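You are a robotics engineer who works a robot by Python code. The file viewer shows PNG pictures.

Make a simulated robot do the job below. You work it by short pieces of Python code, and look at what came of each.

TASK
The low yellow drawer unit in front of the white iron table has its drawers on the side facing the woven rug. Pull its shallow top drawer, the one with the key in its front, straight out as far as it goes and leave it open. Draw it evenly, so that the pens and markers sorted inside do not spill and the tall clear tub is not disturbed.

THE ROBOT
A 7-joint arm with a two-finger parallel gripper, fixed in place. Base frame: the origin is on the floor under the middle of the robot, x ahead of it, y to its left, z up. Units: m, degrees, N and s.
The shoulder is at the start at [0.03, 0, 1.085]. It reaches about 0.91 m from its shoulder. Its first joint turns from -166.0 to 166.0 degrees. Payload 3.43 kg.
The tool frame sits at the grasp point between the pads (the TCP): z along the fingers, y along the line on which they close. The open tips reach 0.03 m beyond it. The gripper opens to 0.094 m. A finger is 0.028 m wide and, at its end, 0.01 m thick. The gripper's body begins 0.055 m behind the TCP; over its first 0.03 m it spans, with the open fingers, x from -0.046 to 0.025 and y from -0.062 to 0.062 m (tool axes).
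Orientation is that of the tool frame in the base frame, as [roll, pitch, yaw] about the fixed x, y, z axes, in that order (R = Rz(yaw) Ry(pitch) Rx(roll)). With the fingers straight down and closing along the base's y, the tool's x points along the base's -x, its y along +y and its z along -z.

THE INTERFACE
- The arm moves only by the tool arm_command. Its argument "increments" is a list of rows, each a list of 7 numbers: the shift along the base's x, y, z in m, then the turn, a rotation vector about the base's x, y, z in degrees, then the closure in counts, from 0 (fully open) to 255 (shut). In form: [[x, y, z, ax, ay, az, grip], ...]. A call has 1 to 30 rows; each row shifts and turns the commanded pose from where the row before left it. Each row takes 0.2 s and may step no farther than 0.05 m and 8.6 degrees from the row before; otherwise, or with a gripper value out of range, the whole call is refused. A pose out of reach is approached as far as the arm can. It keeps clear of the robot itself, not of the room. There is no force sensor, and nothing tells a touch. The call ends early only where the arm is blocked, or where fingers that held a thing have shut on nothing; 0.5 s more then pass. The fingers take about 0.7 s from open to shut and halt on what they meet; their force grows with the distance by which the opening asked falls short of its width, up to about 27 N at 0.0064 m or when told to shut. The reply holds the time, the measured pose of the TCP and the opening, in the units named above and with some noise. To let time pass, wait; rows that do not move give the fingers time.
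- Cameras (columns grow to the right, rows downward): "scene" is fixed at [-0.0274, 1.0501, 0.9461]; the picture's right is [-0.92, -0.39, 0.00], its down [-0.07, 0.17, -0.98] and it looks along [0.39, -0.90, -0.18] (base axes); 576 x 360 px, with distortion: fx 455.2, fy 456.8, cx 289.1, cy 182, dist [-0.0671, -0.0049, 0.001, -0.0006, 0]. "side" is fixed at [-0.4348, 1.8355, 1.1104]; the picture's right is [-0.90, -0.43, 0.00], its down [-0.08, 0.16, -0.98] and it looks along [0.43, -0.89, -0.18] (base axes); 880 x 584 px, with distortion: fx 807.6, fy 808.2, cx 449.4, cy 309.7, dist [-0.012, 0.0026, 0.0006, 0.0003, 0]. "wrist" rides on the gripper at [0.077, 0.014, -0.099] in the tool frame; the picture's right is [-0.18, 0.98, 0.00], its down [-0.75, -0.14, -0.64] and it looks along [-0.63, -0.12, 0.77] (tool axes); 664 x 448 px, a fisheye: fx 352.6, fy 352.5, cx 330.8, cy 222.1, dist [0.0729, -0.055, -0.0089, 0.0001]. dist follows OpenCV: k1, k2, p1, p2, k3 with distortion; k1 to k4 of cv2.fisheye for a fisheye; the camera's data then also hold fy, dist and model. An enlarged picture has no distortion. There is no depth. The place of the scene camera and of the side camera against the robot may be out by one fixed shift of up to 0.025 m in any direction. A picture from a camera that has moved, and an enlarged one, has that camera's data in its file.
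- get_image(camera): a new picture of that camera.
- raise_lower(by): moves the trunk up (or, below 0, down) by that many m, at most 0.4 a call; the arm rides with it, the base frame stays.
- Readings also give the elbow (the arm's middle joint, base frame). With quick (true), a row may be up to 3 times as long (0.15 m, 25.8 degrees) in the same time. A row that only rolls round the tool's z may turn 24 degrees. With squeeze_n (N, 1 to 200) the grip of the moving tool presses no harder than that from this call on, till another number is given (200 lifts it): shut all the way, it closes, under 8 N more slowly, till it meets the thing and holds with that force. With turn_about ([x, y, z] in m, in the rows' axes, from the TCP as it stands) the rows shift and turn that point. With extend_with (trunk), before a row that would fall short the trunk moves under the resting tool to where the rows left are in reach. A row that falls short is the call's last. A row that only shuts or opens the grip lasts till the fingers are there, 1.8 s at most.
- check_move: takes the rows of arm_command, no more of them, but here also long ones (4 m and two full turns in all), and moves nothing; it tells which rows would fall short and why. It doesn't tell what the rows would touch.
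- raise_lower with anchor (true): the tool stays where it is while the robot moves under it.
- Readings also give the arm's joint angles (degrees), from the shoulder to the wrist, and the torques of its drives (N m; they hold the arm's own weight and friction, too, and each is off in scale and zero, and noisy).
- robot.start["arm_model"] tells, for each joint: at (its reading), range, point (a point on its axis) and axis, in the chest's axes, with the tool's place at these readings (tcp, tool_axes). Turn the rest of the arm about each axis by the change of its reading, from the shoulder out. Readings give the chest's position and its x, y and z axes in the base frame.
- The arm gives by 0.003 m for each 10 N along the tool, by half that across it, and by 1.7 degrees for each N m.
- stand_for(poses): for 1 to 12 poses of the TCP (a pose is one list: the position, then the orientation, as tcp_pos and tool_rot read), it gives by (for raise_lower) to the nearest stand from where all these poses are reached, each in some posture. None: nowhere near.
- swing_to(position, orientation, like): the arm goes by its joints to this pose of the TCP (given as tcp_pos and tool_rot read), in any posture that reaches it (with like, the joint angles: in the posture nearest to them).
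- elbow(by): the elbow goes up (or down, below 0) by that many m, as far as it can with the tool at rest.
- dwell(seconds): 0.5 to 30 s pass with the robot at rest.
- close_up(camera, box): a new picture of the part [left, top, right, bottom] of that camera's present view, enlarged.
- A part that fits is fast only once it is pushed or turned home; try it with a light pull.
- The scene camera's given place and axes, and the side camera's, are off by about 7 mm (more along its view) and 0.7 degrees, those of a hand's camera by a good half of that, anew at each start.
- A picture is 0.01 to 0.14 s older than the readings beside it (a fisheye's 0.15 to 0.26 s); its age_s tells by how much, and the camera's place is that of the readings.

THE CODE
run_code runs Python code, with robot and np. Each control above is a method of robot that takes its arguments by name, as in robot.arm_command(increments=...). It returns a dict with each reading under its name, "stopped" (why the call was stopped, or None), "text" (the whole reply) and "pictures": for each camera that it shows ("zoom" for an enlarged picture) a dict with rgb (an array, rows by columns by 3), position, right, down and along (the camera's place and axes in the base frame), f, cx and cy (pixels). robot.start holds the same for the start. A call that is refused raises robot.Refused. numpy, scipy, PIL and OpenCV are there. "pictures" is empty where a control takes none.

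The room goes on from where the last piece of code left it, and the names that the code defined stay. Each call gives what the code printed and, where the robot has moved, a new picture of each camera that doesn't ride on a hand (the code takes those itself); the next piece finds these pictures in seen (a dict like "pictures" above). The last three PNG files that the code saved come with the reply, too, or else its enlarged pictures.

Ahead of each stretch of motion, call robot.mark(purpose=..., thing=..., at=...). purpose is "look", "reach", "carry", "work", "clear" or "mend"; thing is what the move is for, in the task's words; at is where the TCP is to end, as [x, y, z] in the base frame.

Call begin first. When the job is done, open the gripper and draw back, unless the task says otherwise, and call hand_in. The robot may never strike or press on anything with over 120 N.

Request:
begin()

```text
The code runs in /workdir/runs/start0.
clock: 0.0
tcp_pos: [0.3572, 0.1892, 0.8245]
tool_rot: [179.9, -0.1, -180.0]
finger_gap: 0.0941
joint angles: [-31.6, 37.1, -0.3, 129.7, -0.9, 12.3, 32.3]
joint torques: [-0.87, -16.58, 0.2, -3.36, 0.03, -0.09, 0.03]
elbow: [0.2442, 0.1315, 1.3536]
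trunk travel left (down, up): [-0.094, 0.496]
chest position: [0.0187, 0.0006, 1.0862]
chest axes: [[0.9999, 0.0002, -0.0172], [-0.0002, 1.0, -0.0001], [0.0172, 0.0001, 0.9999]]
at 0 s; pictures: scene, side
```

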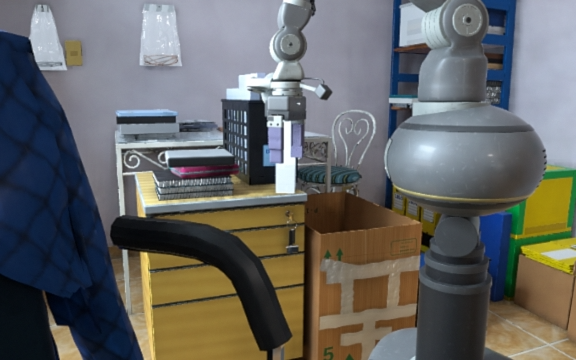

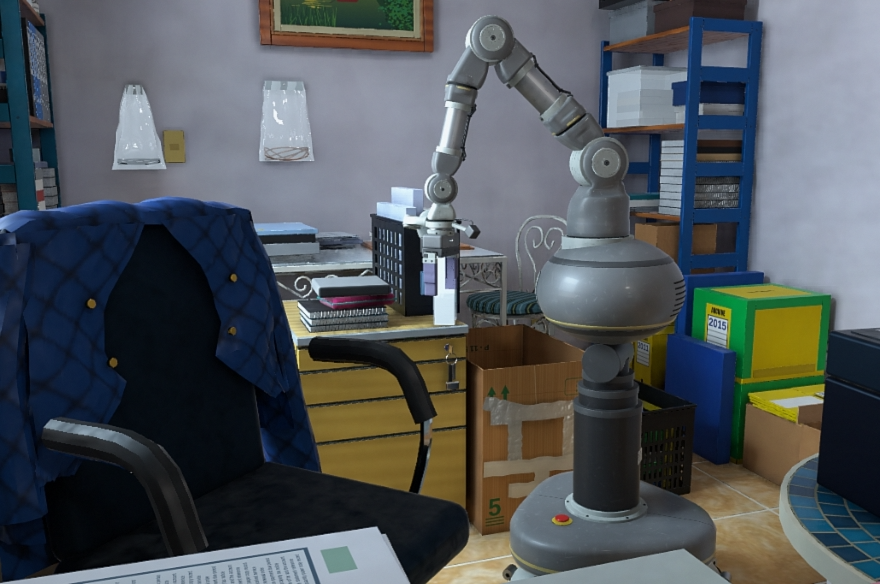

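```python
print(robot.start.keys())
print(robot.start['arm_model'])
from PIL import Image
def save(p,n):
    Image.fromarray(p['rgb']).save(n)
a=robot.close_up(camera='scene',box=[120,140,330,290]); save(a['pictures']['zoom'],'a.png')
b=robot.close_up(camera='side',box=[280,230,500,420]); save(b['pictures']['zoom'],'b.png')
c=robot.get_image(camera='wrist'); save(c['pictures']['wrist'],'c.png')
for p in (a['pictures']['zoom'],b['pictures']['zoom'],c['pictures']['wrist']):
    print({k:(v if k!='rgb' else v.shape) for k,v in p.items()})
```

```text
dict_keys(['stopped', 'text', 'clock', 'tcp_pos', 'tool_rot', 'finger_gap', 'joint angles', 'joint torques', 'elbow', 'trunk travel left (down, up)', 'chest position', 'chest axes', 'pictures', 'arm_model'])
{'at': [-31.61, 37.13, -0.29, 129.73, -0.92, 12.3, 32.3], 'range': [[-164.0, 164.0], [-84.0, 118.0], [-147.0, 147.0], [2.0, 147.0], [-164.0, 164.0], [-115.0, 115.0], [-172.0, 172.0]], 'point': [[0.0142, -0.0001, -0.1667], [0.0113, -0.0001, -0.0011], [0.066, 0.0344, 0.0869], [0.2194, 0.1306, 0.2701], [0.2732, 0.1621, 0.1748], [0.3218, 0.1885, -0.0469], [0.3241, 0.1887, -0.1168]], 'axis': [[0.0172, 0.0001, -0.9999], [-0.5241, 0.8516, -0.0089], [0.5003, 0.3163, 0.806], [-0.5206, 0.8537, -0.012], [0.2123, 0.1159, -0.9703], [-0.5337, 0.8455, -0.0158], [0.033, 0.0021, -0.9995]], 'slides': [False, False, False, False, False, False, False], 'tcp': [0.3285, 0.189, -0.2517], 'tool_axes': [[-0.9995, 0.0005, -0.033], [0.0004, 1.0, 0.0022], [0.033, 0.0021, -0.9995]]}
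{'position': array([-0.0274,  1.0501,  0.9461]), 'right': array([-0.9196, -0.3928,  0.    ]), 'down': array([-0.0711,  0.1665, -0.9835]), 'along': array([ 0.3863, -0.9044, -0.181 ]), 'f': 1078.7, 'cx': 442.1, 'cy': 100.3, 'age_s': 0.04, 'rgb': (358, 576, 3)}
{'position': array([-0.4348,  1.8355,  1.1104]), 'right': array([-0.9012, -0.4335,  0.    ]), 'down': array([-0.077 ,  0.1602, -0.9841]), 'along': array([ 0.4266, -0.8868, -0.1777]), 'f': 2466.2, 'cx': 621.6, 'cy': 243.5, 'age_s': 0.047, 'rgb': (580, 880, 3)}
{'position': array([0.2797, 0.2046, 0.9229]), 'right': array([0.1862, 0.9825, 0.0019]), 'down': array([ 0.7538, -0.144 ,  0.6411]), 'along': array([ 0.6302, -0.1179, -0.7674]), 'f': 352.6, 'cx': 330.8, 'cy': 222.1, 'fy': 352.5, 'dist': array([ 0.0729, -0.055 , -0.0089,  0.0001]), 'model': 'fisheye', 'age_s': 0.18, 'rgb': (448, 664, 3)}
at 0 s; pictures: a.png, b.png, c.png
```

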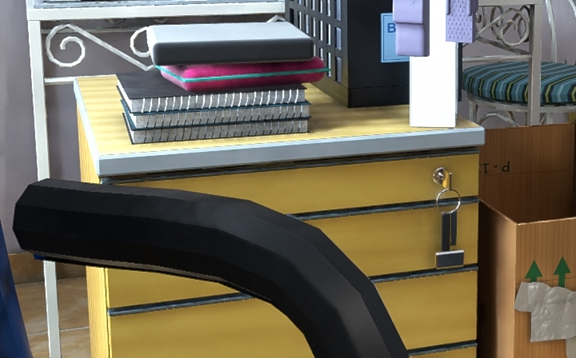

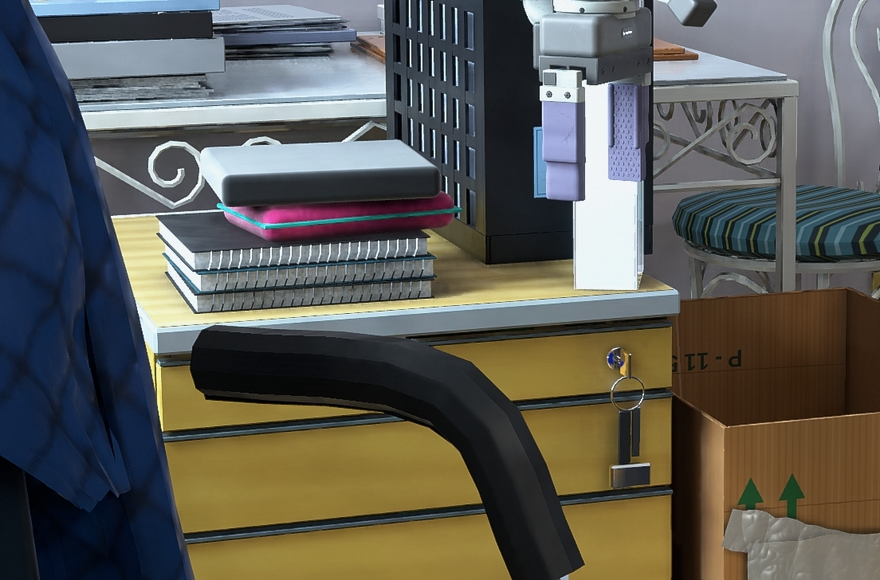

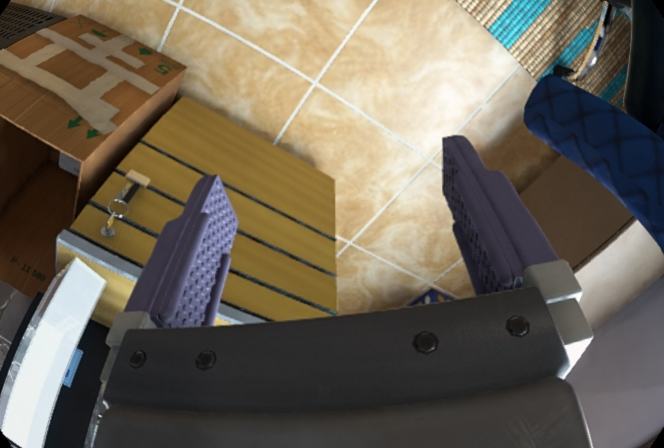

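```python
Z={}
def cu(cam,box,n):
    a=robot.close_up(camera=cam,box=box); p=a['pictures']['zoom']; save(p,n+'.png'); Z[n]=p
    print(n,{k:(v if k!='rgb' else v.shape) for k,v in p.items()})
    return p
cu('scene',[235,180,330,260],'a');
cu('side',[390,310,490,400],'b');
cu('wrist',[30,130,230,330],'c');
```

```text
a {'position': array([-0.0274,  1.0501,  0.9461]), 'right': array([-0.9196, -0.3928,  0.    ]), 'down': array([-0.0711,  0.1665, -0.9835]), 'along': array([ 0.3863, -0.9044, -0.181 ]), 'f': 2040.5, 'cx': 317.4, 'cy': 9.0, 'age_s': 0.04, 'rgb': (358, 576, 3)}
b {'position': array([-0.4348,  1.8355,  1.1104]), 'right': array([-0.9012, -0.4335,  0.    ]), 'down': array([-0.077 ,  0.1602, -0.9841]), 'along': array([ 0.4266, -0.8868, -0.1777]), 'f': 5209.2, 'cx': 500.6, 'cy': -1.8, 'age_s': 0.047, 'rgb': (580, 880, 3)}
c {'position': array([0.2797, 0.2046, 0.9229]), 'right': array([0.1862, 0.9825, 0.0019]), 'down': array([ 0.7538, -0.144 ,  0.6411]), 'along': array([ 0.6302, -0.1179, -0.7674]), 'f': 764.5, 'cx': 887.3, 'cy': 306.7, 'age_s': 0.18, 'rgb': (664, 664, 3)}
at 0 s; pictures: a.png, b.png, c.png
```

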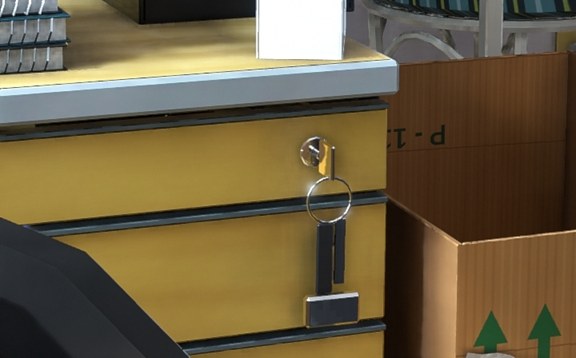

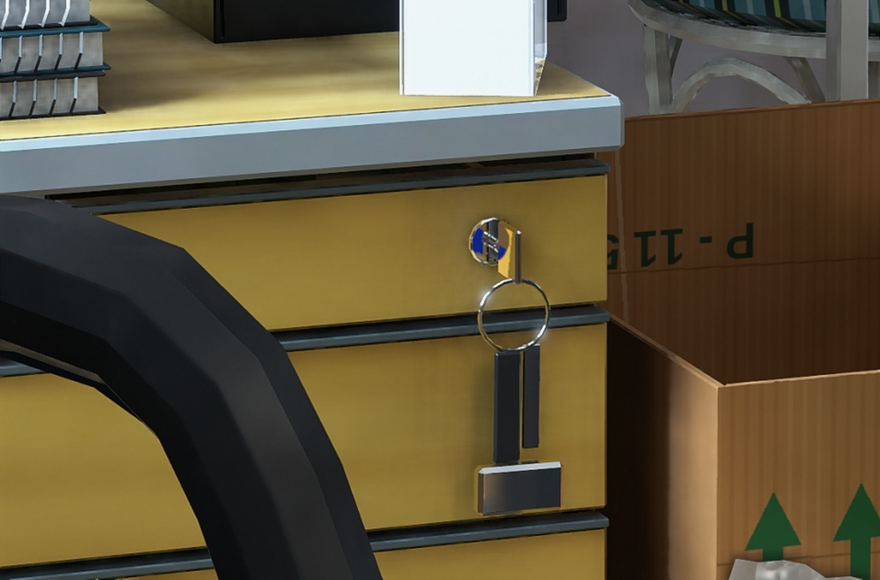

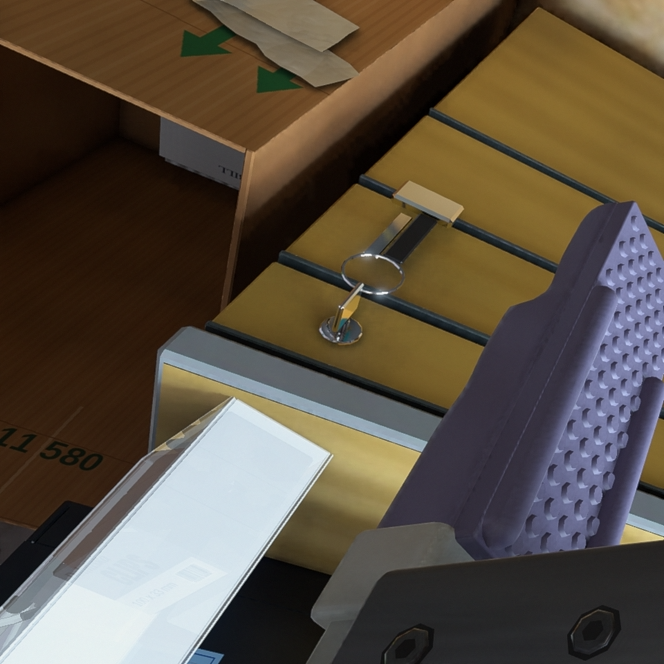

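```python
import cv2
def ray(p,u,v):
    if p.get('dist') is not None:
        K=np.array([[p['f'],0,p['cx']],[0,p.get('fy',p['f']),p['cy']],[0,0,1]])
        pt=np.array([[[u,v]]],float)
        if p.get('model')=='fisheye': x,y=cv2.fisheye.undistortPoints(pt,K,np.array(p['dist']))[0,0]
        else: x,y=cv2.undistortPoints(pt,K,np.array(p['dist']))[0,0]
    else:
        x=(u-p['cx'])/p['f']; y=(v-p['cy'])/p['f']
    d=np.array(p['along'])+x*np.array(p['right'])+y*np.array(p['down'])
    return np.array(p['position']),d/np.linalg.norm(d)
def tri(*obs):
    A=np.zeros((3,3));b=np.zeros(3);R=[]
    for p,u,v in obs:
        o,d=ray(p,u,v);M=np.eye(3)-np.outer(d,d);A+=M;b+=M@o;R.append((o,M))
    X=np.linalg.solve(A,b)
    return X.round(4),[round(float(np.linalg.norm(M@(X-o))),4) for o,M in R]
def proj(p,X):
    d=np.array(X,float)-p['position'];c=np.array([d@p['right'],d@p['down'],d@p['along']])
    if p.get('dist') is not None:
        K=np.array([[p['f'],0,p['cx']],[0,p.get('fy',p['f']),p['cy']],[0,0,1]])
        if p.get('model')=='fisheye': return cv2.fisheye.projectPoints(c.reshape(1,1,3),np.zeros(3),np.zeros(3),K,np.array(p['dist']))[0].ravel()
        return cv2.projectPoints(c.reshape(1,1,3),np.zeros(3),np.zeros(3),K,np.array(p['dist']))[0].ravel()
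    return np.array([p['cx']+p['f']*c[0]/c[2],p['cy']+p['f']*c[1]/c[2]])
def onz(p,u,v,z):
    o,d=ray(p,u,v);return (o+d*(z-o[2])/d[2]).round(4)
A,B,C=Z['a'],Z['b'],Z['c']
W0=c['pictures']['wrist']
pts={'lock':((313,152),(489,241),(340,329)),
'keytop_end':((333,147),(519,231),(343,309)),
'keybot_end':((333,177),(519,281),(361,286)),
'drawer1 TR':((387,109),(607,175),(207,328)),
'drawer2 TR':((386,201),(607,320),(280,259)),
'drawer3 TR':((384,329),(606,526),(361,182)),
'top corner':((392,60),(612,96),(163,362)),
'tubL':((258,58),(402,95),(332,455)),
'tubR':((343,59),(534,95),(233,398)),
'boxcorner':((460,244),(721,386),(249,151)),
'ringc':((329,199),(513,315),(372,274)),
}
for k,(a_,b_,c_) in pts.items():
    print(k,tri((A,*a_),(B,*b_),(C,*c_)),tri((A,*a_),(C,*c_)),tri((B,*b_),(C,*c_)))
```

```text
lock (array([ 0.4979, -0.1349,  0.6119]), [0.0147, 0.0187, 0.0041]) (array([ 0.4868, -0.1338,  0.6154]), [0.0051, 0.0051]) (array([ 0.5104, -0.1425,  0.6058]), [0.0109, 0.0109])
keytop_end (array([ 0.475 , -0.1123,  0.6234]), [0.0154, 0.0167, 0.002]) (array([ 0.4653, -0.1117,  0.6265]), [0.007, 0.007]) (array([ 0.4872, -0.1188,  0.618 ]), [0.0086, 0.0086])
keybot_end (array([ 0.4768, -0.1162,  0.6015]), [0.0156, 0.0169, 0.0019]) (array([ 0.4666, -0.1147,  0.6058]), [0.007, 0.007]) (array([ 0.4891, -0.1229,  0.5953]), [0.0086, 0.0086])
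drawer1 TR (array([ 0.4612, -0.1692,  0.6381]), [0.0164, 0.0158, 0.0026]) (array([ 0.4541, -0.1724,  0.639 ]), [0.0087, 0.0087]) (array([ 0.4738, -0.1767,  0.6335]), [0.0074, 0.0074])
drawer2 TR (array([ 0.4659, -0.179 ,  0.5715]), [0.0169, 0.0155, 0.0027]) (array([ 0.4584, -0.1811,  0.5733]), [0.0093, 0.0093]) (array([ 0.4777, -0.1844,  0.567 ]), [0.0069, 0.0069])
drawer3 TR (array([ 0.4703, -0.1876,  0.4768]), [0.0171, 0.0152, 0.0028]) (array([ 0.4622, -0.1878,  0.4805]), [0.0096, 0.0096]) (array([ 0.4816, -0.1915,  0.4715]), [0.0064, 0.0064])
top corner (array([ 0.451 , -0.1522,  0.6761]), [0.0161, 0.016, 0.0028]) (array([ 0.4448, -0.158 ,  0.6756]), [0.0083, 0.0083]) (array([ 0.4634, -0.1599,  0.6724]), [0.0079, 0.0079])
tubL (array([ 0.5341, -0.1277,  0.6728]), [0.015, 0.0202, 0.0053]) (array([ 0.5181, -0.1205,  0.6782]), [0.0039, 0.0039]) (array([ 0.5523, -0.1431,  0.6638]), [0.0119, 0.0119])
tubR (array([ 0.4795, -0.1389,  0.6763]), [0.0157, 0.0177, 0.0028]) (array([ 0.4699, -0.1394,  0.6782]), [0.0069, 0.0069]) (array([ 0.4941, -0.1499,  0.6705]), [0.0095, 0.0095])
boxcorner (array([ 0.4092, -0.1694,  0.5507]), [0.0163, 0.014, 0.0033]) (array([ 0.4038, -0.1747,  0.5503]), [0.0094, 0.0094]) (array([ 0.4188, -0.1714,  0.5478]), [0.0059, 0.0059])
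ringc (array([ 0.4815, -0.1216,  0.5848]), [0.0153, 0.0175, 0.0025]) (array([ 0.4712, -0.1206,  0.5889]), [0.0063, 0.0063]) (array([ 0.4934, -0.1277,  0.5788]), [0.0095, 0.0095])
at 0 s; pictures: none, as the robot has not moved
```

```python
cu('wrist',[160,80,400,340],'d');
cu('wrist',[440,0,664,260],'e');
cu('scene',[100,150,340,360],'f');
```

```text
d {'position': array([0.2797, 0.2046, 0.9229]), 'right': array([0.1862, 0.9825, 0.0019]), 'down': array([ 0.7538, -0.144 ,  0.6411]), 'along': array([ 0.6302, -0.1179, -0.7674]), 'f': 804.2, 'cx': 468.2, 'cy': 365.6, 'age_s': 0.18, 'rgb': (664, 664, 3)}
e {'position': array([0.2797, 0.2046, 0.9229]), 'right': array([0.1862, 0.9825, 0.0019]), 'down': array([ 0.7538, -0.144 ,  0.6411]), 'along': array([ 0.6302, -0.1179, -0.7674]), 'f': 288.9, 'cx': 44.3, 'cy': 619.4, 'age_s': 0.18, 'rgb': (664, 664, 3)}
f {'position': array([-0.0274,  1.0501,  0.9461]), 'right': array([-0.9196, -0.3928,  0.    ]), 'down': array([-0.0711,  0.1665, -0.9835]), 'along': array([ 0.3863, -0.9044, -0.181 ]), 'f': 763.8, 'cx': 406.8, 'cy': 54.1, 'age_s': 0.04, 'rgb': (358, 576, 3)}
at 0 s; pictures: d.png, e.png, f.png
```

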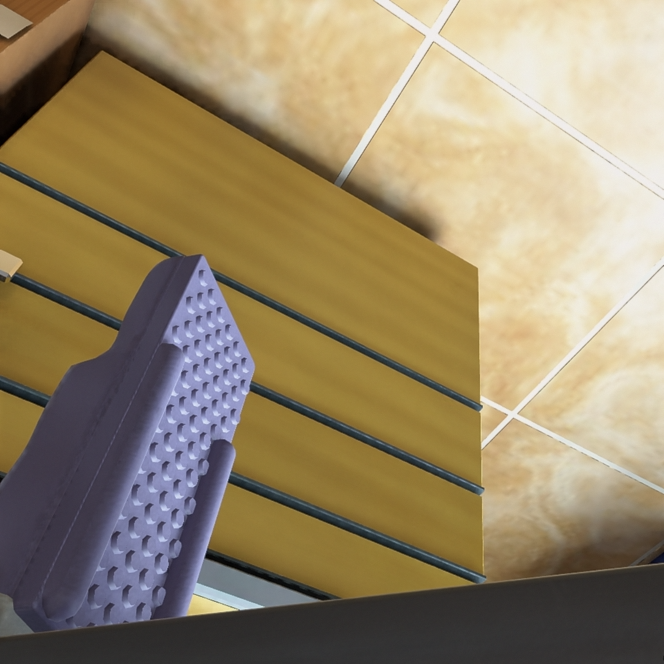

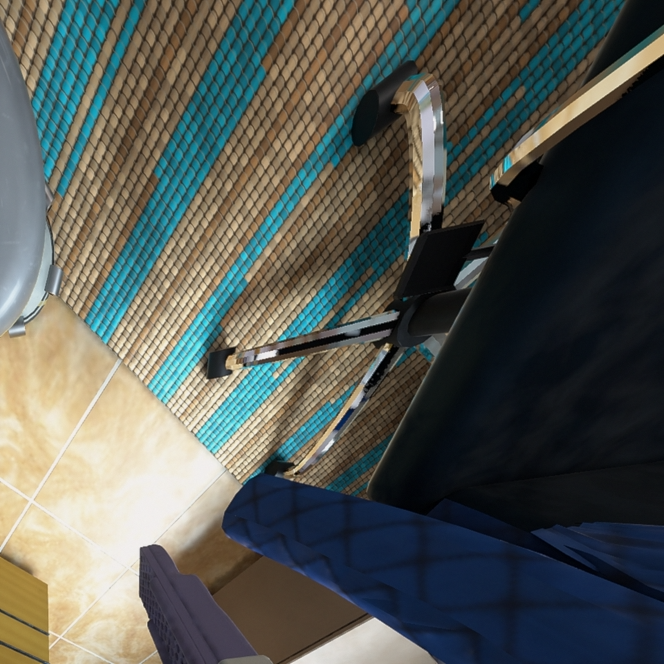

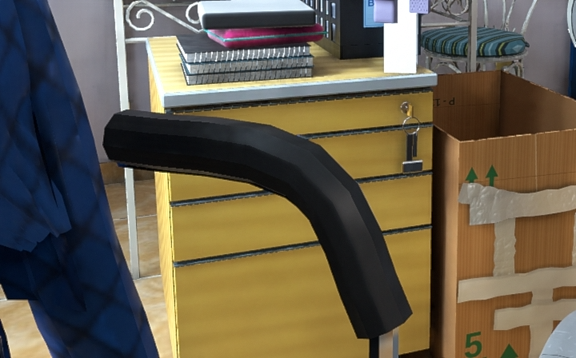

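```python
cu('scene',[240,70,340,175],'g');
cu('side',[390,200,500,310],'h');
cu('wrist',[80,165,160,245],'i');
```

```text
g {'position': array([-0.0274,  1.0501,  0.9461]), 'right': array([-0.9196, -0.3928,  0.    ]), 'down': array([-0.0711,  0.1665, -0.9835]), 'along': array([ 0.3863, -0.9044, -0.181 ]), 'f': 1549.3, 'cx': 284.7, 'cy': 382.1, 'age_s': 0.04, 'rgb': (358, 576, 3)}
h {'position': array([-0.4348,  1.8355,  1.1104]), 'right': array([-0.9012, -0.4335,  0.    ]), 'down': array([-0.077 ,  0.1602, -0.9841]), 'along': array([ 0.4266, -0.8868, -0.1777]), 'f': 4260.6, 'cx': 463.2, 'cy': 578.4, 'age_s': 0.047, 'rgb': (580, 880, 3)}
i {'position': array([0.2797, 0.2046, 0.9229]), 'right': array([0.1862, 0.9825, 0.0019]), 'down': array([ 0.7538, -0.144 ,  0.6411]), 'along': array([ 0.6302, -0.1179, -0.7674]), 'f': 2033.2, 'cx': 1717.5, 'cy': 449.9, 'age_s': 0.18, 'rgb': (664, 664, 3)}
at 0 s; pictures: g.png, h.png, i.png
```

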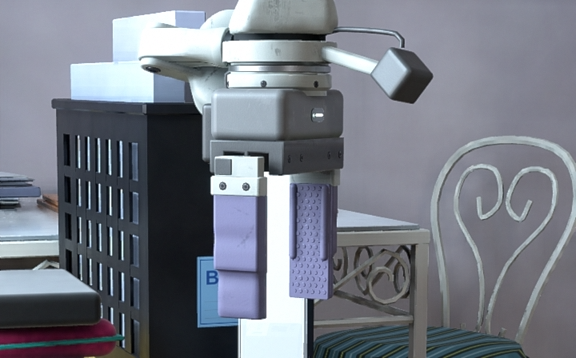

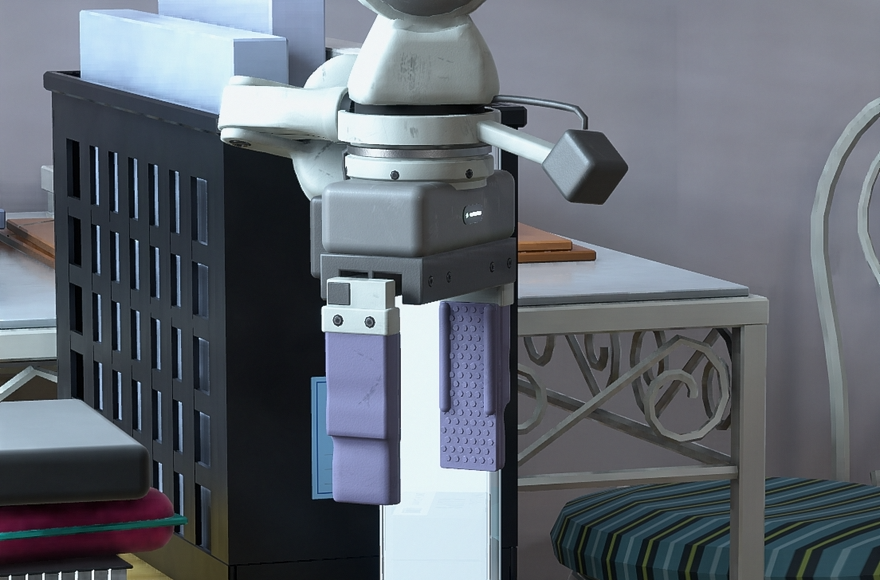

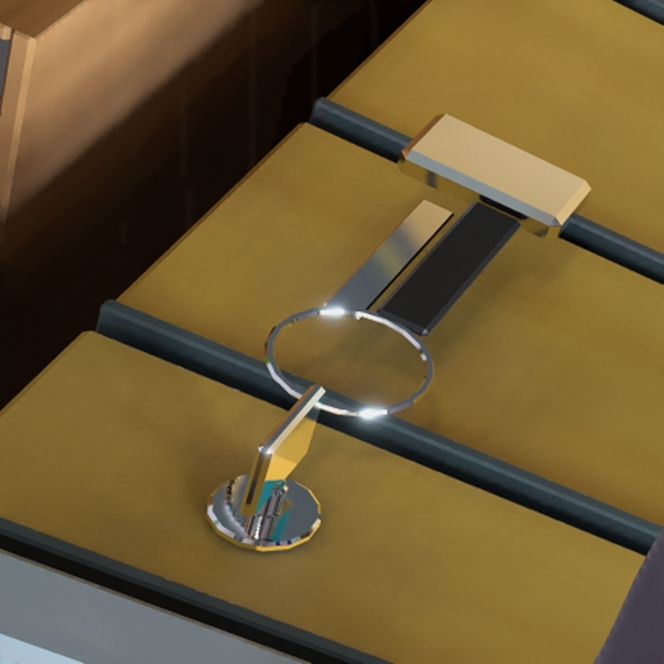

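```python
D=Z['d']
def hdir(p,a,b):
    _,d1=ray(p,*a);_,d2=ray(p,*b);n=np.cross(d1,d2);h=np.cross(n,[0,0,1]);h/=np.linalg.norm(h)
    if h[0]<0:h=-h
    return np.degrees(np.arctan2(h[1],h[0]))
print(hdir(D,(103,51),(478,268)),hdir(D,(0,168),(481,407)),hdir(D,(14,279),(483,490)),hdir(D,(0,384),(485,580)))
print(hdir(C,(163,362),(420,453)))
print('tiles',hdir(D,(378,0),(664,196)),hdir(D,(340,185),(455,0)))
# fingertip projections
from scipy.spatial.transform import Rotation as Rot
tcp=np.array(robot.start['tcp_pos']);R0=Rot.from_euler('xyz',robot.start['tool_rot'],degrees=True).as_matrix()
for n in 'gh':
    for x in(-.014,.014):
        for y in (-.047,.057):
            print(n,x,y,proj(Z[n],tcp+R0@np.array([x,y,.03])).round(1))
for x in(-.014,.014):
    for y in (-.047,.047):
        print('w',x,y,proj(W0,tcp+R0@np.array([x,y,.03])).round(1),proj(D,tcp+R0@np.array([x,y,.03])).round(1))
```

```text
44.96917690400054 45.30427092488204 45.44627799955638 45.288934224854984
44.1486256908951
tiles 45.07642874082342 -44.5083390670263
g -0.014 -0.047 [269.4 335.3]
g -0.014 0.057 [198.1 359.7]
g 0.014 -0.047 [309.5 337.8]
g 0.014 0.057 [241.5 362.8]
h -0.014 -0.047 [480.5 528.4]
h -0.014 0.057 [375.2 564.6]
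h 0.014 -0.047 [537.5 532.8]
h 0.014 0.057 [434.4 569.5]
w -0.014 -0.047 [236.8 212.6] [249.6 343.6]
w -0.014 0.047 [438.4 181.9] [720.9 271.1]
w 0.014 -0.047 [215.1 162.6] [194.4 224.8]
w 0.014 0.047 [437.4 124.7] [722.9 132.9]
at 0 s; pictures: none, as the robot has not moved
```

```python
from scipy.optimize import least_squares
nrm=np.array([-1,1,0])/2**.5; lat=np.array([1,1,0])/2**.5; up=np.array([0,0,1.])
F=np.stack([nrm,lat,up])
def adj(p,e,Rt=None):
    q=dict(p); t=np.array(e[:3]); r=np.array(e[3:])
    if Rt is not None: t=Rt@t; r=Rt@r
    M=Rot.from_rotvec(r).as_matrix()
    q['position']=p['position']+t
    for k in('right','down','along'): q[k]=M@p[k]
    return q
names=list(pts)
G,H=Z['g'],Z['h']
tips=[('s',G,(-.014,-.047,.03),(290,296)),('s',G,(.014,-.047,.03),(329,299)),('s',G,(-.014,.057,.03),(218,317)),('s',G,(.014,.057,.03),(260,319)),
('d',H,(-.014,-.047,.03),(441,467)),('d',H,(.014,-.047,.03),(496,471)),('d',H,(-.014,.057,.03),(333,502)),('d',H,(.014,.057,.03),(390,506)),
('w',D,(-.014,-.047,.03),(254,370)),('w',D,(.014,-.047,.03),(203,255)),('w',W0,(.014,.047,.03),(443,137)),('w',W0,(-.014,.047,.03),(443,191))]
def res(x):
    es,ed,ew=x[:6],x[6:12],x[12:18]; P=x[19:].reshape(-1,3); dz=x[18]; r=[]
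    cs=[adj(A,es),adj(B,ed),adj(C,ew,R0)]
    for k,X in zip(names,P):
        for cam,uv in zip(cs,pts[k]): r+=list((proj(cam,X)-uv)/2.5)
    for kind,p,t,uv in tips:
        cam={'s':lambda:adj(p,es),'d':lambda:adj(p,ed),'w':lambda:adj(p,ew,R0)}[kind]()
        r+=list((proj(cam,tcp+R0@(np.array(t)+[0,0,dz]))-uv)/3)
    i=[names.index('drawer%d TR'%j) for j in(1,2,3)]
    r+=list((P[i[0],:2]-P[i[1],:2])/.001)+list((P[i[0],:2]-P[i[2],:2])/.001)
    r+=list(es[:3]/.015)+list(es[3:]/.009)+list(ed[:3]/.015)+list(ed[3:]/.009)+list(ew[:3]/.003)+list(ew[3:]/.005)+[dz/.002]
    return np.array(r)
x0=np.concatenate([np.zeros(19)]+[tri((A,*pts[k][0]),(B,*pts[k][1]),(C,*pts[k][2]))[0] for k in names])
s=least_squares(res,x0,loss='soft_l1');print(s.cost,s.x[:19].round(4))
for k,X in zip(names,s.x[19:].reshape(-1,3)):print(k,X.round(4),(F@X).round(4))
es,ed,ew=s.x[:6],s.x[6:12],s.x[12:18]
zt=s.x[19:].reshape(-1,3)[names.index('top corner')][2]
Ff=adj(Z['f'],es)
for uv in[(165,96),(146,38),(436,75)]:
    X=onz(Ff,*uv,zt);print(uv,X,F@X)
```

```text
8.987868827428194 [-0.0029  0.0092 -0.0156  0.0053  0.006   0.0122 -0.0082 -0.0079 -0.0159
  0.0064 -0.0003 -0.0045  0.0035 -0.0006  0.0023  0.0006  0.0023  0.0024
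 -0.0015]
lock [ 0.5197 -0.183   0.5702] [-0.4968  0.2381  0.5702]
keytop_end [ 0.4938 -0.1563  0.5831] [-0.4597  0.2386  0.5831]
keybot_end [ 0.4946 -0.1584  0.5607] [-0.4617  0.2377  0.5607]
drawer1 TR [ 0.4845 -0.2283  0.5944] [-0.504   0.1811  0.5944]
drawer2 TR [ 0.4845 -0.2283  0.5279] [-0.504   0.1811  0.5279]
drawer3 TR [ 0.4846 -0.2281  0.4329] [-0.504   0.1814  0.4329]
top corner [ 0.4774 -0.2191  0.6321] [-0.4925  0.1826  0.6321]
tubL [ 0.561  -0.1802  0.6328] [-0.5241  0.2692  0.6328]
tubR [ 0.5067 -0.2008  0.6335] [-0.5003  0.2163  0.6335]
boxcorner [ 0.4221 -0.213   0.5084] [-0.4491  0.1479  0.5084]
ringc [ 0.499  -0.1629  0.5438] [-0.4681  0.2376  0.5438]
(165, 96) [0.8063 0.1245 0.6321] [-0.4821054   0.65817499  0.6321    ]
(146, 38) [ 1.2271 -0.2939  0.6321] [-1.07550941  0.65987205  0.6321    ]
(436, 75) [ 0.4684 -0.2039  0.6321] [-0.47538789  0.18702974  0.6321    ]
at 0 s; pictures: none, as the robot has not moved
```

```python
def Rtool(th):
    t=np.radians(th); z=-nrm*np.sin(t)-up*np.cos(t); x=nrm*np.cos(t)-up*np.sin(t)
    return np.stack([x,np.cross(z,x),z],1)
K=np.array([0.495,-0.155,0.58])
for th in (45,55,65):
    R=Rtool(th); rv=Rot.from_matrix(R@R0.T).as_rotvec(degrees=True)
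    pre=K-0.14*R[:,2]
    rows=[[*(pre-tcp),*rv,150],[*(0.125*R[:,2]),0,0,0,150]]+[[*(nrm*0.05),0,0,0,255]]*10
    r=robot.check_move(increments=[list(map(float,x)) for x in rows]);print(th,rv,r['text'],{k:v for k,v in r.items() if k not in('text','pictures')})
    print(robot.stand_for(poses=[[*map(float,K+nrm*d),*map(float,Rot.from_matrix(R).as_euler('xyz',degrees=True))] for d in (0,.1,.2,.3,.4,.5)])['text'])
```

```text
45 [-17.78172443 -42.67480574 -42.64392754] every row is in reach {'stopped': None, 'every row is in reach': ''}
by: 0.0
55 [-21.69005993 -52.11745212 -41.45556228] every row is in reach {'stopped': None, 'every row is in reach': ''}
by: 0.0
65 [-25.59023433 -61.54191106 -40.0129228 ] every row is in reach {'stopped': None, 'every row is in reach': ''}
by: 0.0
at 0 s; pictures: scene, side
```

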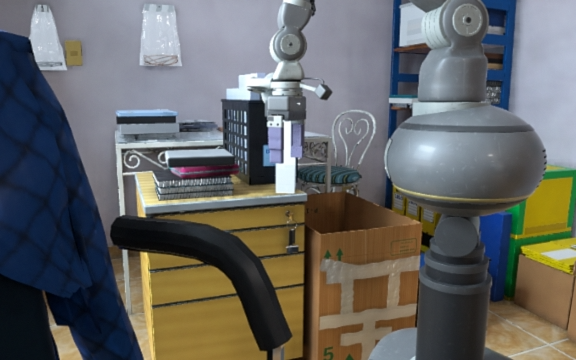

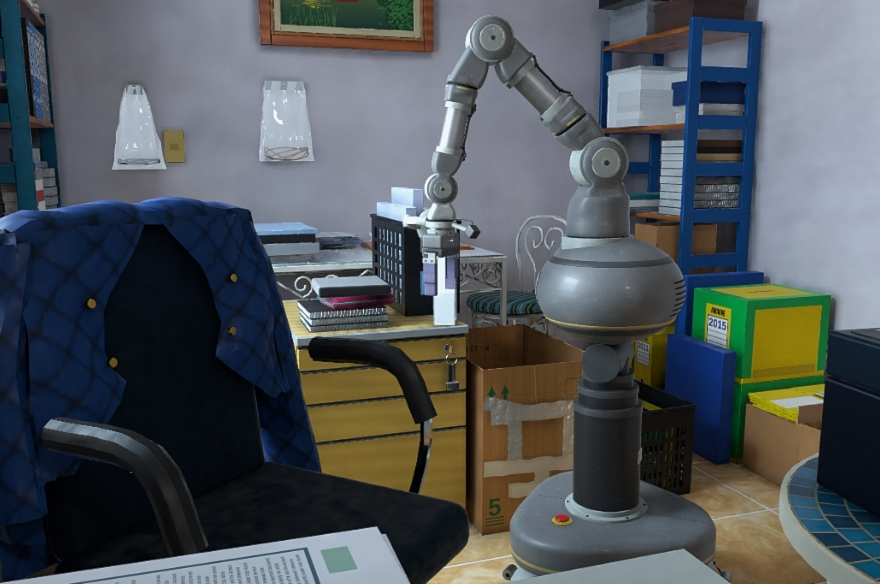

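```python
TH=55; RG=Rtool(TH)
cmd_p=tcp.copy(); cmd_R=R0.copy()
def show(r):
    print({k:r[k] for k in('stopped','clock','tcp_pos','tool_rot','finger_gap','joint angles','joint torques','elbow','chest position')})
def go(p,R,n,g0,g1=None):
    global cmd_p,cmd_R
    g1=g0 if g1 is None else g1
    s_=(1-np.cos(np.linspace(0,np.pi,n+1)))/2; ds=np.diff(s_)
    rv=Rot.from_matrix(R@cmd_R.T).as_rotvec(degrees=True); dp=np.array(p)-cmd_p
    rows=[[*map(float,dp*d),*map(float,rv*d),int(round(g0+(g1-g0)*t))] for d,t in zip(ds,s_[1:])]
    r=robot.arm_command(increments=rows); cmd_p=np.array(p,float); cmd_R=R.copy(); show(r); return r
pre=K-0.14*RG[:,2]
robot.mark(purpose='reach',thing='key in the front of the top drawer',at=[0.483,-0.143,0.585])
r1=go(pre,RG,15,0,150)
W1=robot.get_image(camera='wrist')['pictures']['wrist'];save(W1,'w1.png')
u,v=proj(W1,K);print(u,v)
cu('wrist',[int(u-110),int(v-110),int(u+110),int(v+110)],'j');
```

```text
{'stopped': None, 'clock': 4.5, 'tcp_pos': [0.4129, -0.0736, 0.6589], 'tool_rot': [-179.6, 55.0, 135.3], 'finger_gap': 0.038, 'joint angles': [-47.1, 90.9, -26.8, 123.8, 45.7, -42.5, 55.8], 'joint torques': [-0.45, -15.71, -5.24, 2.81, 0.64, -0.73, -0.04], 'elbow': [0.2897, 0.2539, 1.0442], 'chest position': [0.0187, 0.0006, 1.0867]}
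331.62822548843127 89.20034897651325
Traceback (most recent call last):
  File "code9", line 17, in <module>
    cu('wrist',[int(u-110),int(v-110),int(u+110),int(v+110)],'j');
    ~~^^^^^^^^^^^^^^^^^^^^^^^^^^^^^^^^^^^^^^^^^^^^^^^^^^^^^^^^^^^
  File "code2", line 3, in cu
    a=robot.close_up(camera=cam,box=box); p=a['pictures']['zoom']; save(p,n+'.png'); Z[n]=p
Refused: -20 is not a number from 0 to 448
at 4 s; pictures: scene, side, w1.png
```

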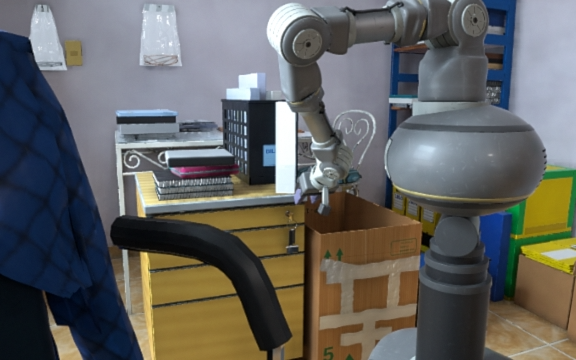

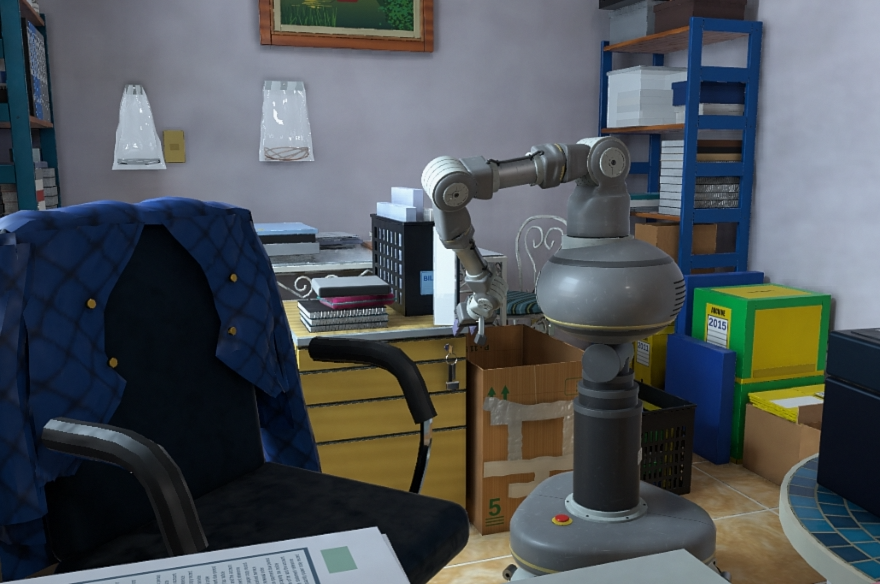

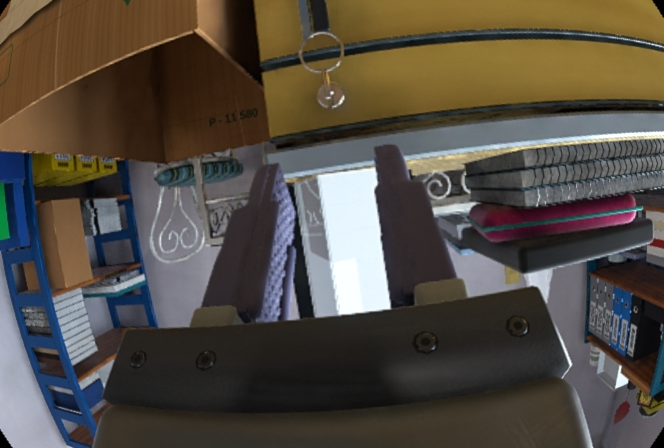

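```python
cu('wrist',[240,10,420,190],'j');
cu('wrist',[285,25,375,115],'k');
cu('side',[425,295,520,385],'l');
```

```text
j {'position': array([0.3327, 0.0277, 0.653 ]), 'right': array([0.7694, 0.6217, 0.1467]), 'down': array([-0.1637, -0.0299,  0.986 ]), 'along': array([ 0.6174, -0.7826,  0.0788]), 'f': 1115.0, 'cx': 334.8, 'cy': 765.5, 'age_s': 0.175, 'rgb': (664, 664, 3)}
k {'position': array([0.3327, 0.0277, 0.653 ]), 'right': array([0.7694, 0.6217, 0.1467]), 'down': array([-0.1637, -0.0299,  0.986 ]), 'along': array([ 0.6174, -0.7826,  0.0788]), 'f': 2176.0, 'cx': 337.2, 'cy': 1341.5, 'age_s': 0.175, 'rgb': (664, 664, 3)}
l {'position': array([-0.4348,  1.8355,  1.1104]), 'right': array([-0.9012, -0.4335,  0.    ]), 'down': array([-0.077 ,  0.1602, -0.9841]), 'along': array([ 0.4266, -0.8868, -0.1777]), 'f': 5209.2, 'cx': 290.8, 'cy': 94.8, 'age_s': 0.042, 'rgb': (580, 880, 3)}
at 4 s; pictures: j.png, k.png, l.png
```

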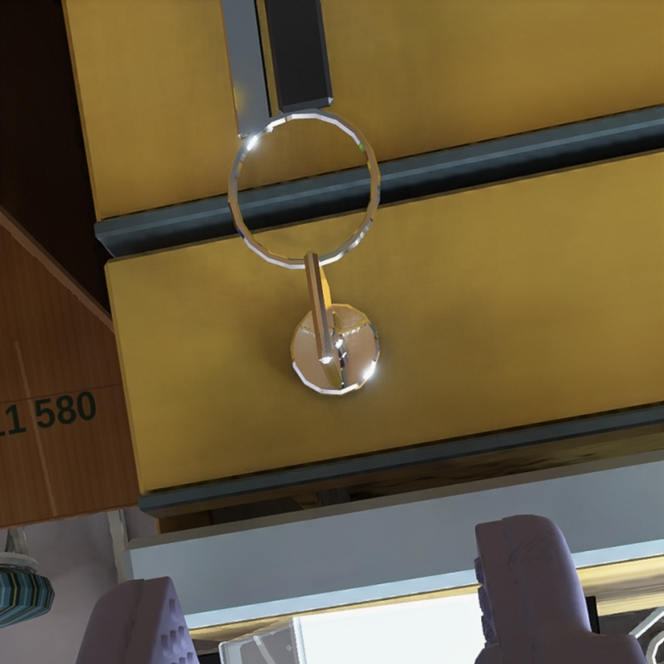

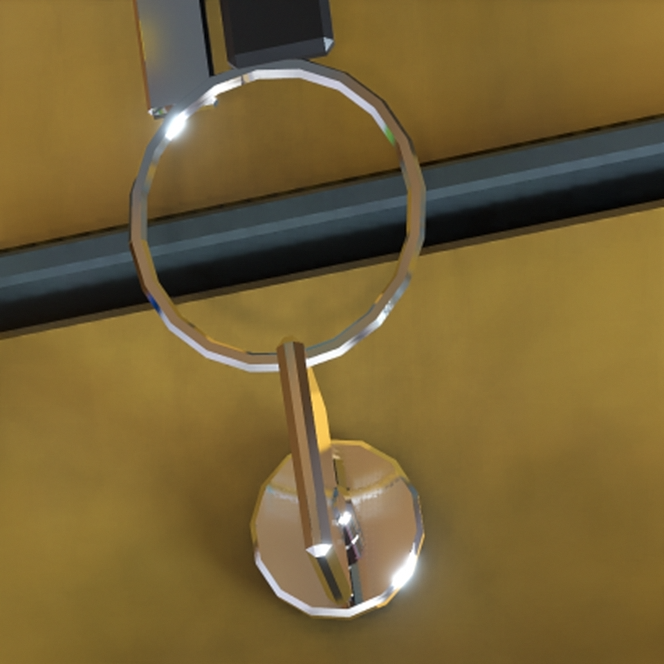

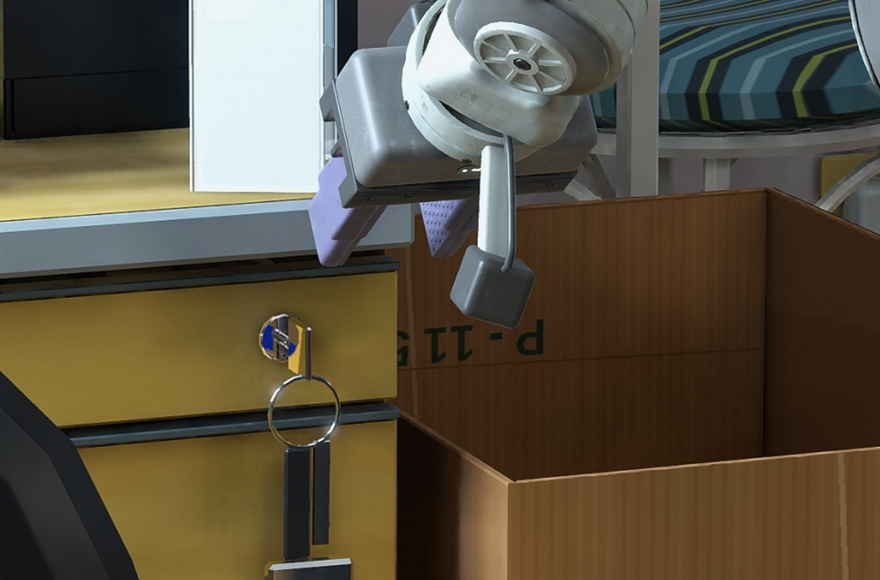

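```python
I,J,Kk,L=Z['i'],Z['j'],Z['k'],Z['l']
R1=Rot.from_euler('xyz',r1['tool_rot'],degrees=True).as_matrix(); t1=np.array(r1['tcp_pos'])
obs={
'lock':[('s',A,(313,152)),('d',B,(489,241)),(R0,I,(264,512)),(R1,Kk,(337,527))],
'keytop_end':[('s',A,(333,147)),('d',B,(519,231)),(R0,I,(266,450)),(R1,Kk,(319,549))],
'keybot_end':[('s',A,(333,178)),('d',B,(519,282)),(R0,I,(319,386)),(R1,Kk,(290,340))],
'keytop_in':[(R0,I,(250,509)),(R1,Kk,(340,604))],
'ringc':[('s',A,(329,199)),('d',B,(513,315)),(R0,I,(349,362)),(R1,Kk,(278,216))],
'drawer1 TR':[('s',A,(387,109)),('d',B,(607,175)),(R0,C,(210,322)),(R1,J,(140,495))],
'drawer1 BR':[('d',B,(607,301)),(R0,I,(86,331)),(R1,J,(106,261))],
'drawer2 TR':[('s',A,(386,203)),('d',B,(607,322)),(R0,I,(116,301)),(R1,J,(96,222))],
'drawer3 TR':[('s',A,(384,331)),('d',B,(606,528)),(R0,I,(328,98))],
'boxcorner':[('s',A,(460,244)),('d',B,(721,386)),(R0,C,(249,151)),(R1,W1,(196,30))],
'tubR':[('s',A,(343,59)),('d',B,(534,95)),(R0,C,(233,398)),(R1,J,(296,617))],
}
tips2=[(k if k!='w' else R0,p,tcp,R0,t,uv) for k,p,t,uv in tips]+[(R1,J,t1,R1,(.014,.019,.03),(476,524)),(R1,J,t1,R1,(.014,-.019,.03),(170,577))]
def camof(kind,p,x):
    if isinstance(kind,str): return adj(p,x[:6] if kind=='s' else x[6:12])
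    return adj(p,x[12:18],kind)
def bundle():
    nm=list(obs)
    def res(x):
        P=x[20:].reshape(-1,3); r=[]
        for k,X in zip(nm,P):
            for kind,p,uv in obs[k]: r+=list((proj(camof(kind,p,x),X)-uv)/(2.5 if isinstance(kind,str) else p['f']*.002))
        for kind,p,T,R,t,uv in tips2:
            r+=list((proj(camof(kind,p,x),T+R@(np.array(t)+[np.sign(t[0])*x[19],0,x[18]]))-uv)/(3 if isinstance(kind,str) else p['f']*.006))
        i=[nm.index('drawer%d TR'%j) for j in(1,2,3)]
        r+=list((P[i[0],:2]-P[i[1],:2])/.001)+list((P[i[0],:2]-P[i[2],:2])/.001)
        r+=list(x[:3]/.015)+list(x[3:6]/.009)+list(x[6:9]/.015)+list(x[9:12]/.009)+list(x[12:15]/.003)+list(x[15:18]/.005)+[x[18]/.002,x[19]/.001]
        return np.array(r)
    x0=np.concatenate([np.zeros(20)]+[tri(*[(p,*uv) for _,p,uv in obs[k]])[0] for k in nm])
    s=least_squares(res,x0,loss='soft_l1');print(s.cost,s.x[:20].round(4))
    out={}
    for k,X in zip(nm,s.x[20:].reshape(-1,3)):
        w=[(p,*uv) for kind,p,uv in obs[k] if not isinstance(kind,str)]
        print(k,X.round(4),(F@X).round(4),(F@tri(*w)[0]).round(4) if len(w)>1 else '');out[k]=X
    return s.x,out
xs,PT=bundle()
Jc=camof(R1,J,xs);print(hdir(Jc,(106,261),(664,152)),hdir(Jc,(140,495),(664,404)))
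Dc=camof(R0,D,xs);print(hdir(Dc,(103,51),(478,268)),hdir(Dc,(0,168),(481,407)),hdir(Dc,(14,279),(483,490)),hdir(Dc,(0,384),(485,580)))
```

```text
12.230424330798854 [-0.0003  0.0111 -0.0132  0.0067  0.0088  0.0091 -0.0082 -0.0029 -0.0103
  0.0066  0.0053 -0.0049  0.0031 -0.0001  0.0028  0.0026  0.0022  0.0057
 -0.0016 -0.0006]
lock [ 0.5191 -0.1862  0.5681] [-0.4987  0.2354  0.5681] [-0.4998  0.239   0.5718]
keytop_end [ 0.4936 -0.1604  0.5805] [-0.4624  0.2357  0.5805] [-0.4651  0.2391  0.5836]
keybot_end [ 0.4935 -0.1602  0.558 ] [-0.4622  0.2357  0.558 ] [-0.4661  0.2389  0.5603]
keytop_in [ 0.5072 -0.1737  0.5819] [-0.4814  0.2358  0.5819] [-0.4837  0.2396  0.5852]
ringc [ 0.4984 -0.1649  0.542 ] [-0.469   0.2358  0.542 ] [-0.473   0.2389  0.5441]
drawer1 TR [ 0.4799 -0.2236  0.5952] [-0.4974  0.1812  0.5952] [-0.4974  0.1853  0.6   ]
drawer1 BR [ 0.4816 -0.2255  0.5363] [-0.5     0.1811  0.5363] [-0.5004  0.1852  0.5408]
drawer2 TR [ 0.4799 -0.2235  0.5274] [-0.4974  0.1813  0.5274] [-0.496   0.186   0.5328]
drawer3 TR [ 0.48   -0.2233  0.4319] [-0.4974  0.1815  0.4319] 
boxcorner [ 0.4215 -0.2162  0.5065] [-0.4509  0.1452  0.5065] [-0.4465  0.1515  0.515 ]
tubR [ 0.5077 -0.2045  0.6316] [-0.5036  0.2144  0.6316] [-0.504   0.2186  0.6359]
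43.90315505762347 44.30929705258927
44.74947330093866 45.12983362872209 45.305981783078266 45.19337879615011
at 4 s; pictures: none, as the robot has not moved
```

```python
bow=F.T@np.array([-0.472,0.2362,0.570])
Gp=bow-0.005*RG[:,0]-0.021*RG[:,2];print(Gp,F@Gp)
robot.mark(purpose='reach',thing='key in the front of the top drawer',at=[float(v) for v in Gp])
r2=go(Gp,RG,9,150,165)
W2=robot.get_image(camera='wrist')['pictures']['wrist'];save(W2,'w2.png')
cu('wrist',[240,60,420,240],'m');
cu('side',[410,305,505,395],'n');
```

```text
[ 0.49063713 -0.15659989  0.58614087] [-0.45766569  0.2362      0.58614087]
{'stopped': None, 'clock': 6.7, 'tcp_pos': [0.4889, -0.1574, 0.5847], 'tool_rot': [-179.7, 55.1, 135.3], 'finger_gap': 0.0321, 'joint angles': [-32.6, 103.1, -33.9, 101.3, 39.6, -37.4, 53.7], 'joint torques': [-0.88, -17.51, -6.19, 2.2, 0.53, -0.86, 0.0], 'elbow': [0.335, 0.1709, 0.9735], 'chest position': [0.0187, 0.0006, 1.0865]}
m {'position': array([ 0.4114, -0.0565,  0.5779]), 'right': array([0.7702, 0.6205, 0.1471]), 'down': array([-0.1638, -0.0306,  0.986 ]), 'along': array([ 0.6163, -0.7836,  0.0781]), 'f': 1200.5, 'cx': 335.1, 'cy': 599.7, 'age_s': 0.174, 'rgb': (664, 664, 3)}
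n {'position': array([-0.4348,  1.8355,  1.1104]), 'right': array([-0.9012, -0.4335,  0.    ]), 'down': array([-0.077 ,  0.1602, -0.9841]), 'along': array([ 0.4266, -0.8868, -0.1777]), 'f': 5209.2, 'cx': 387.4, 'cy': 30.3, 'age_s': 0.041, 'rgb': (580, 880, 3)}
at 7 s; pictures: scene, side, w2.png, m.png, n.png
```

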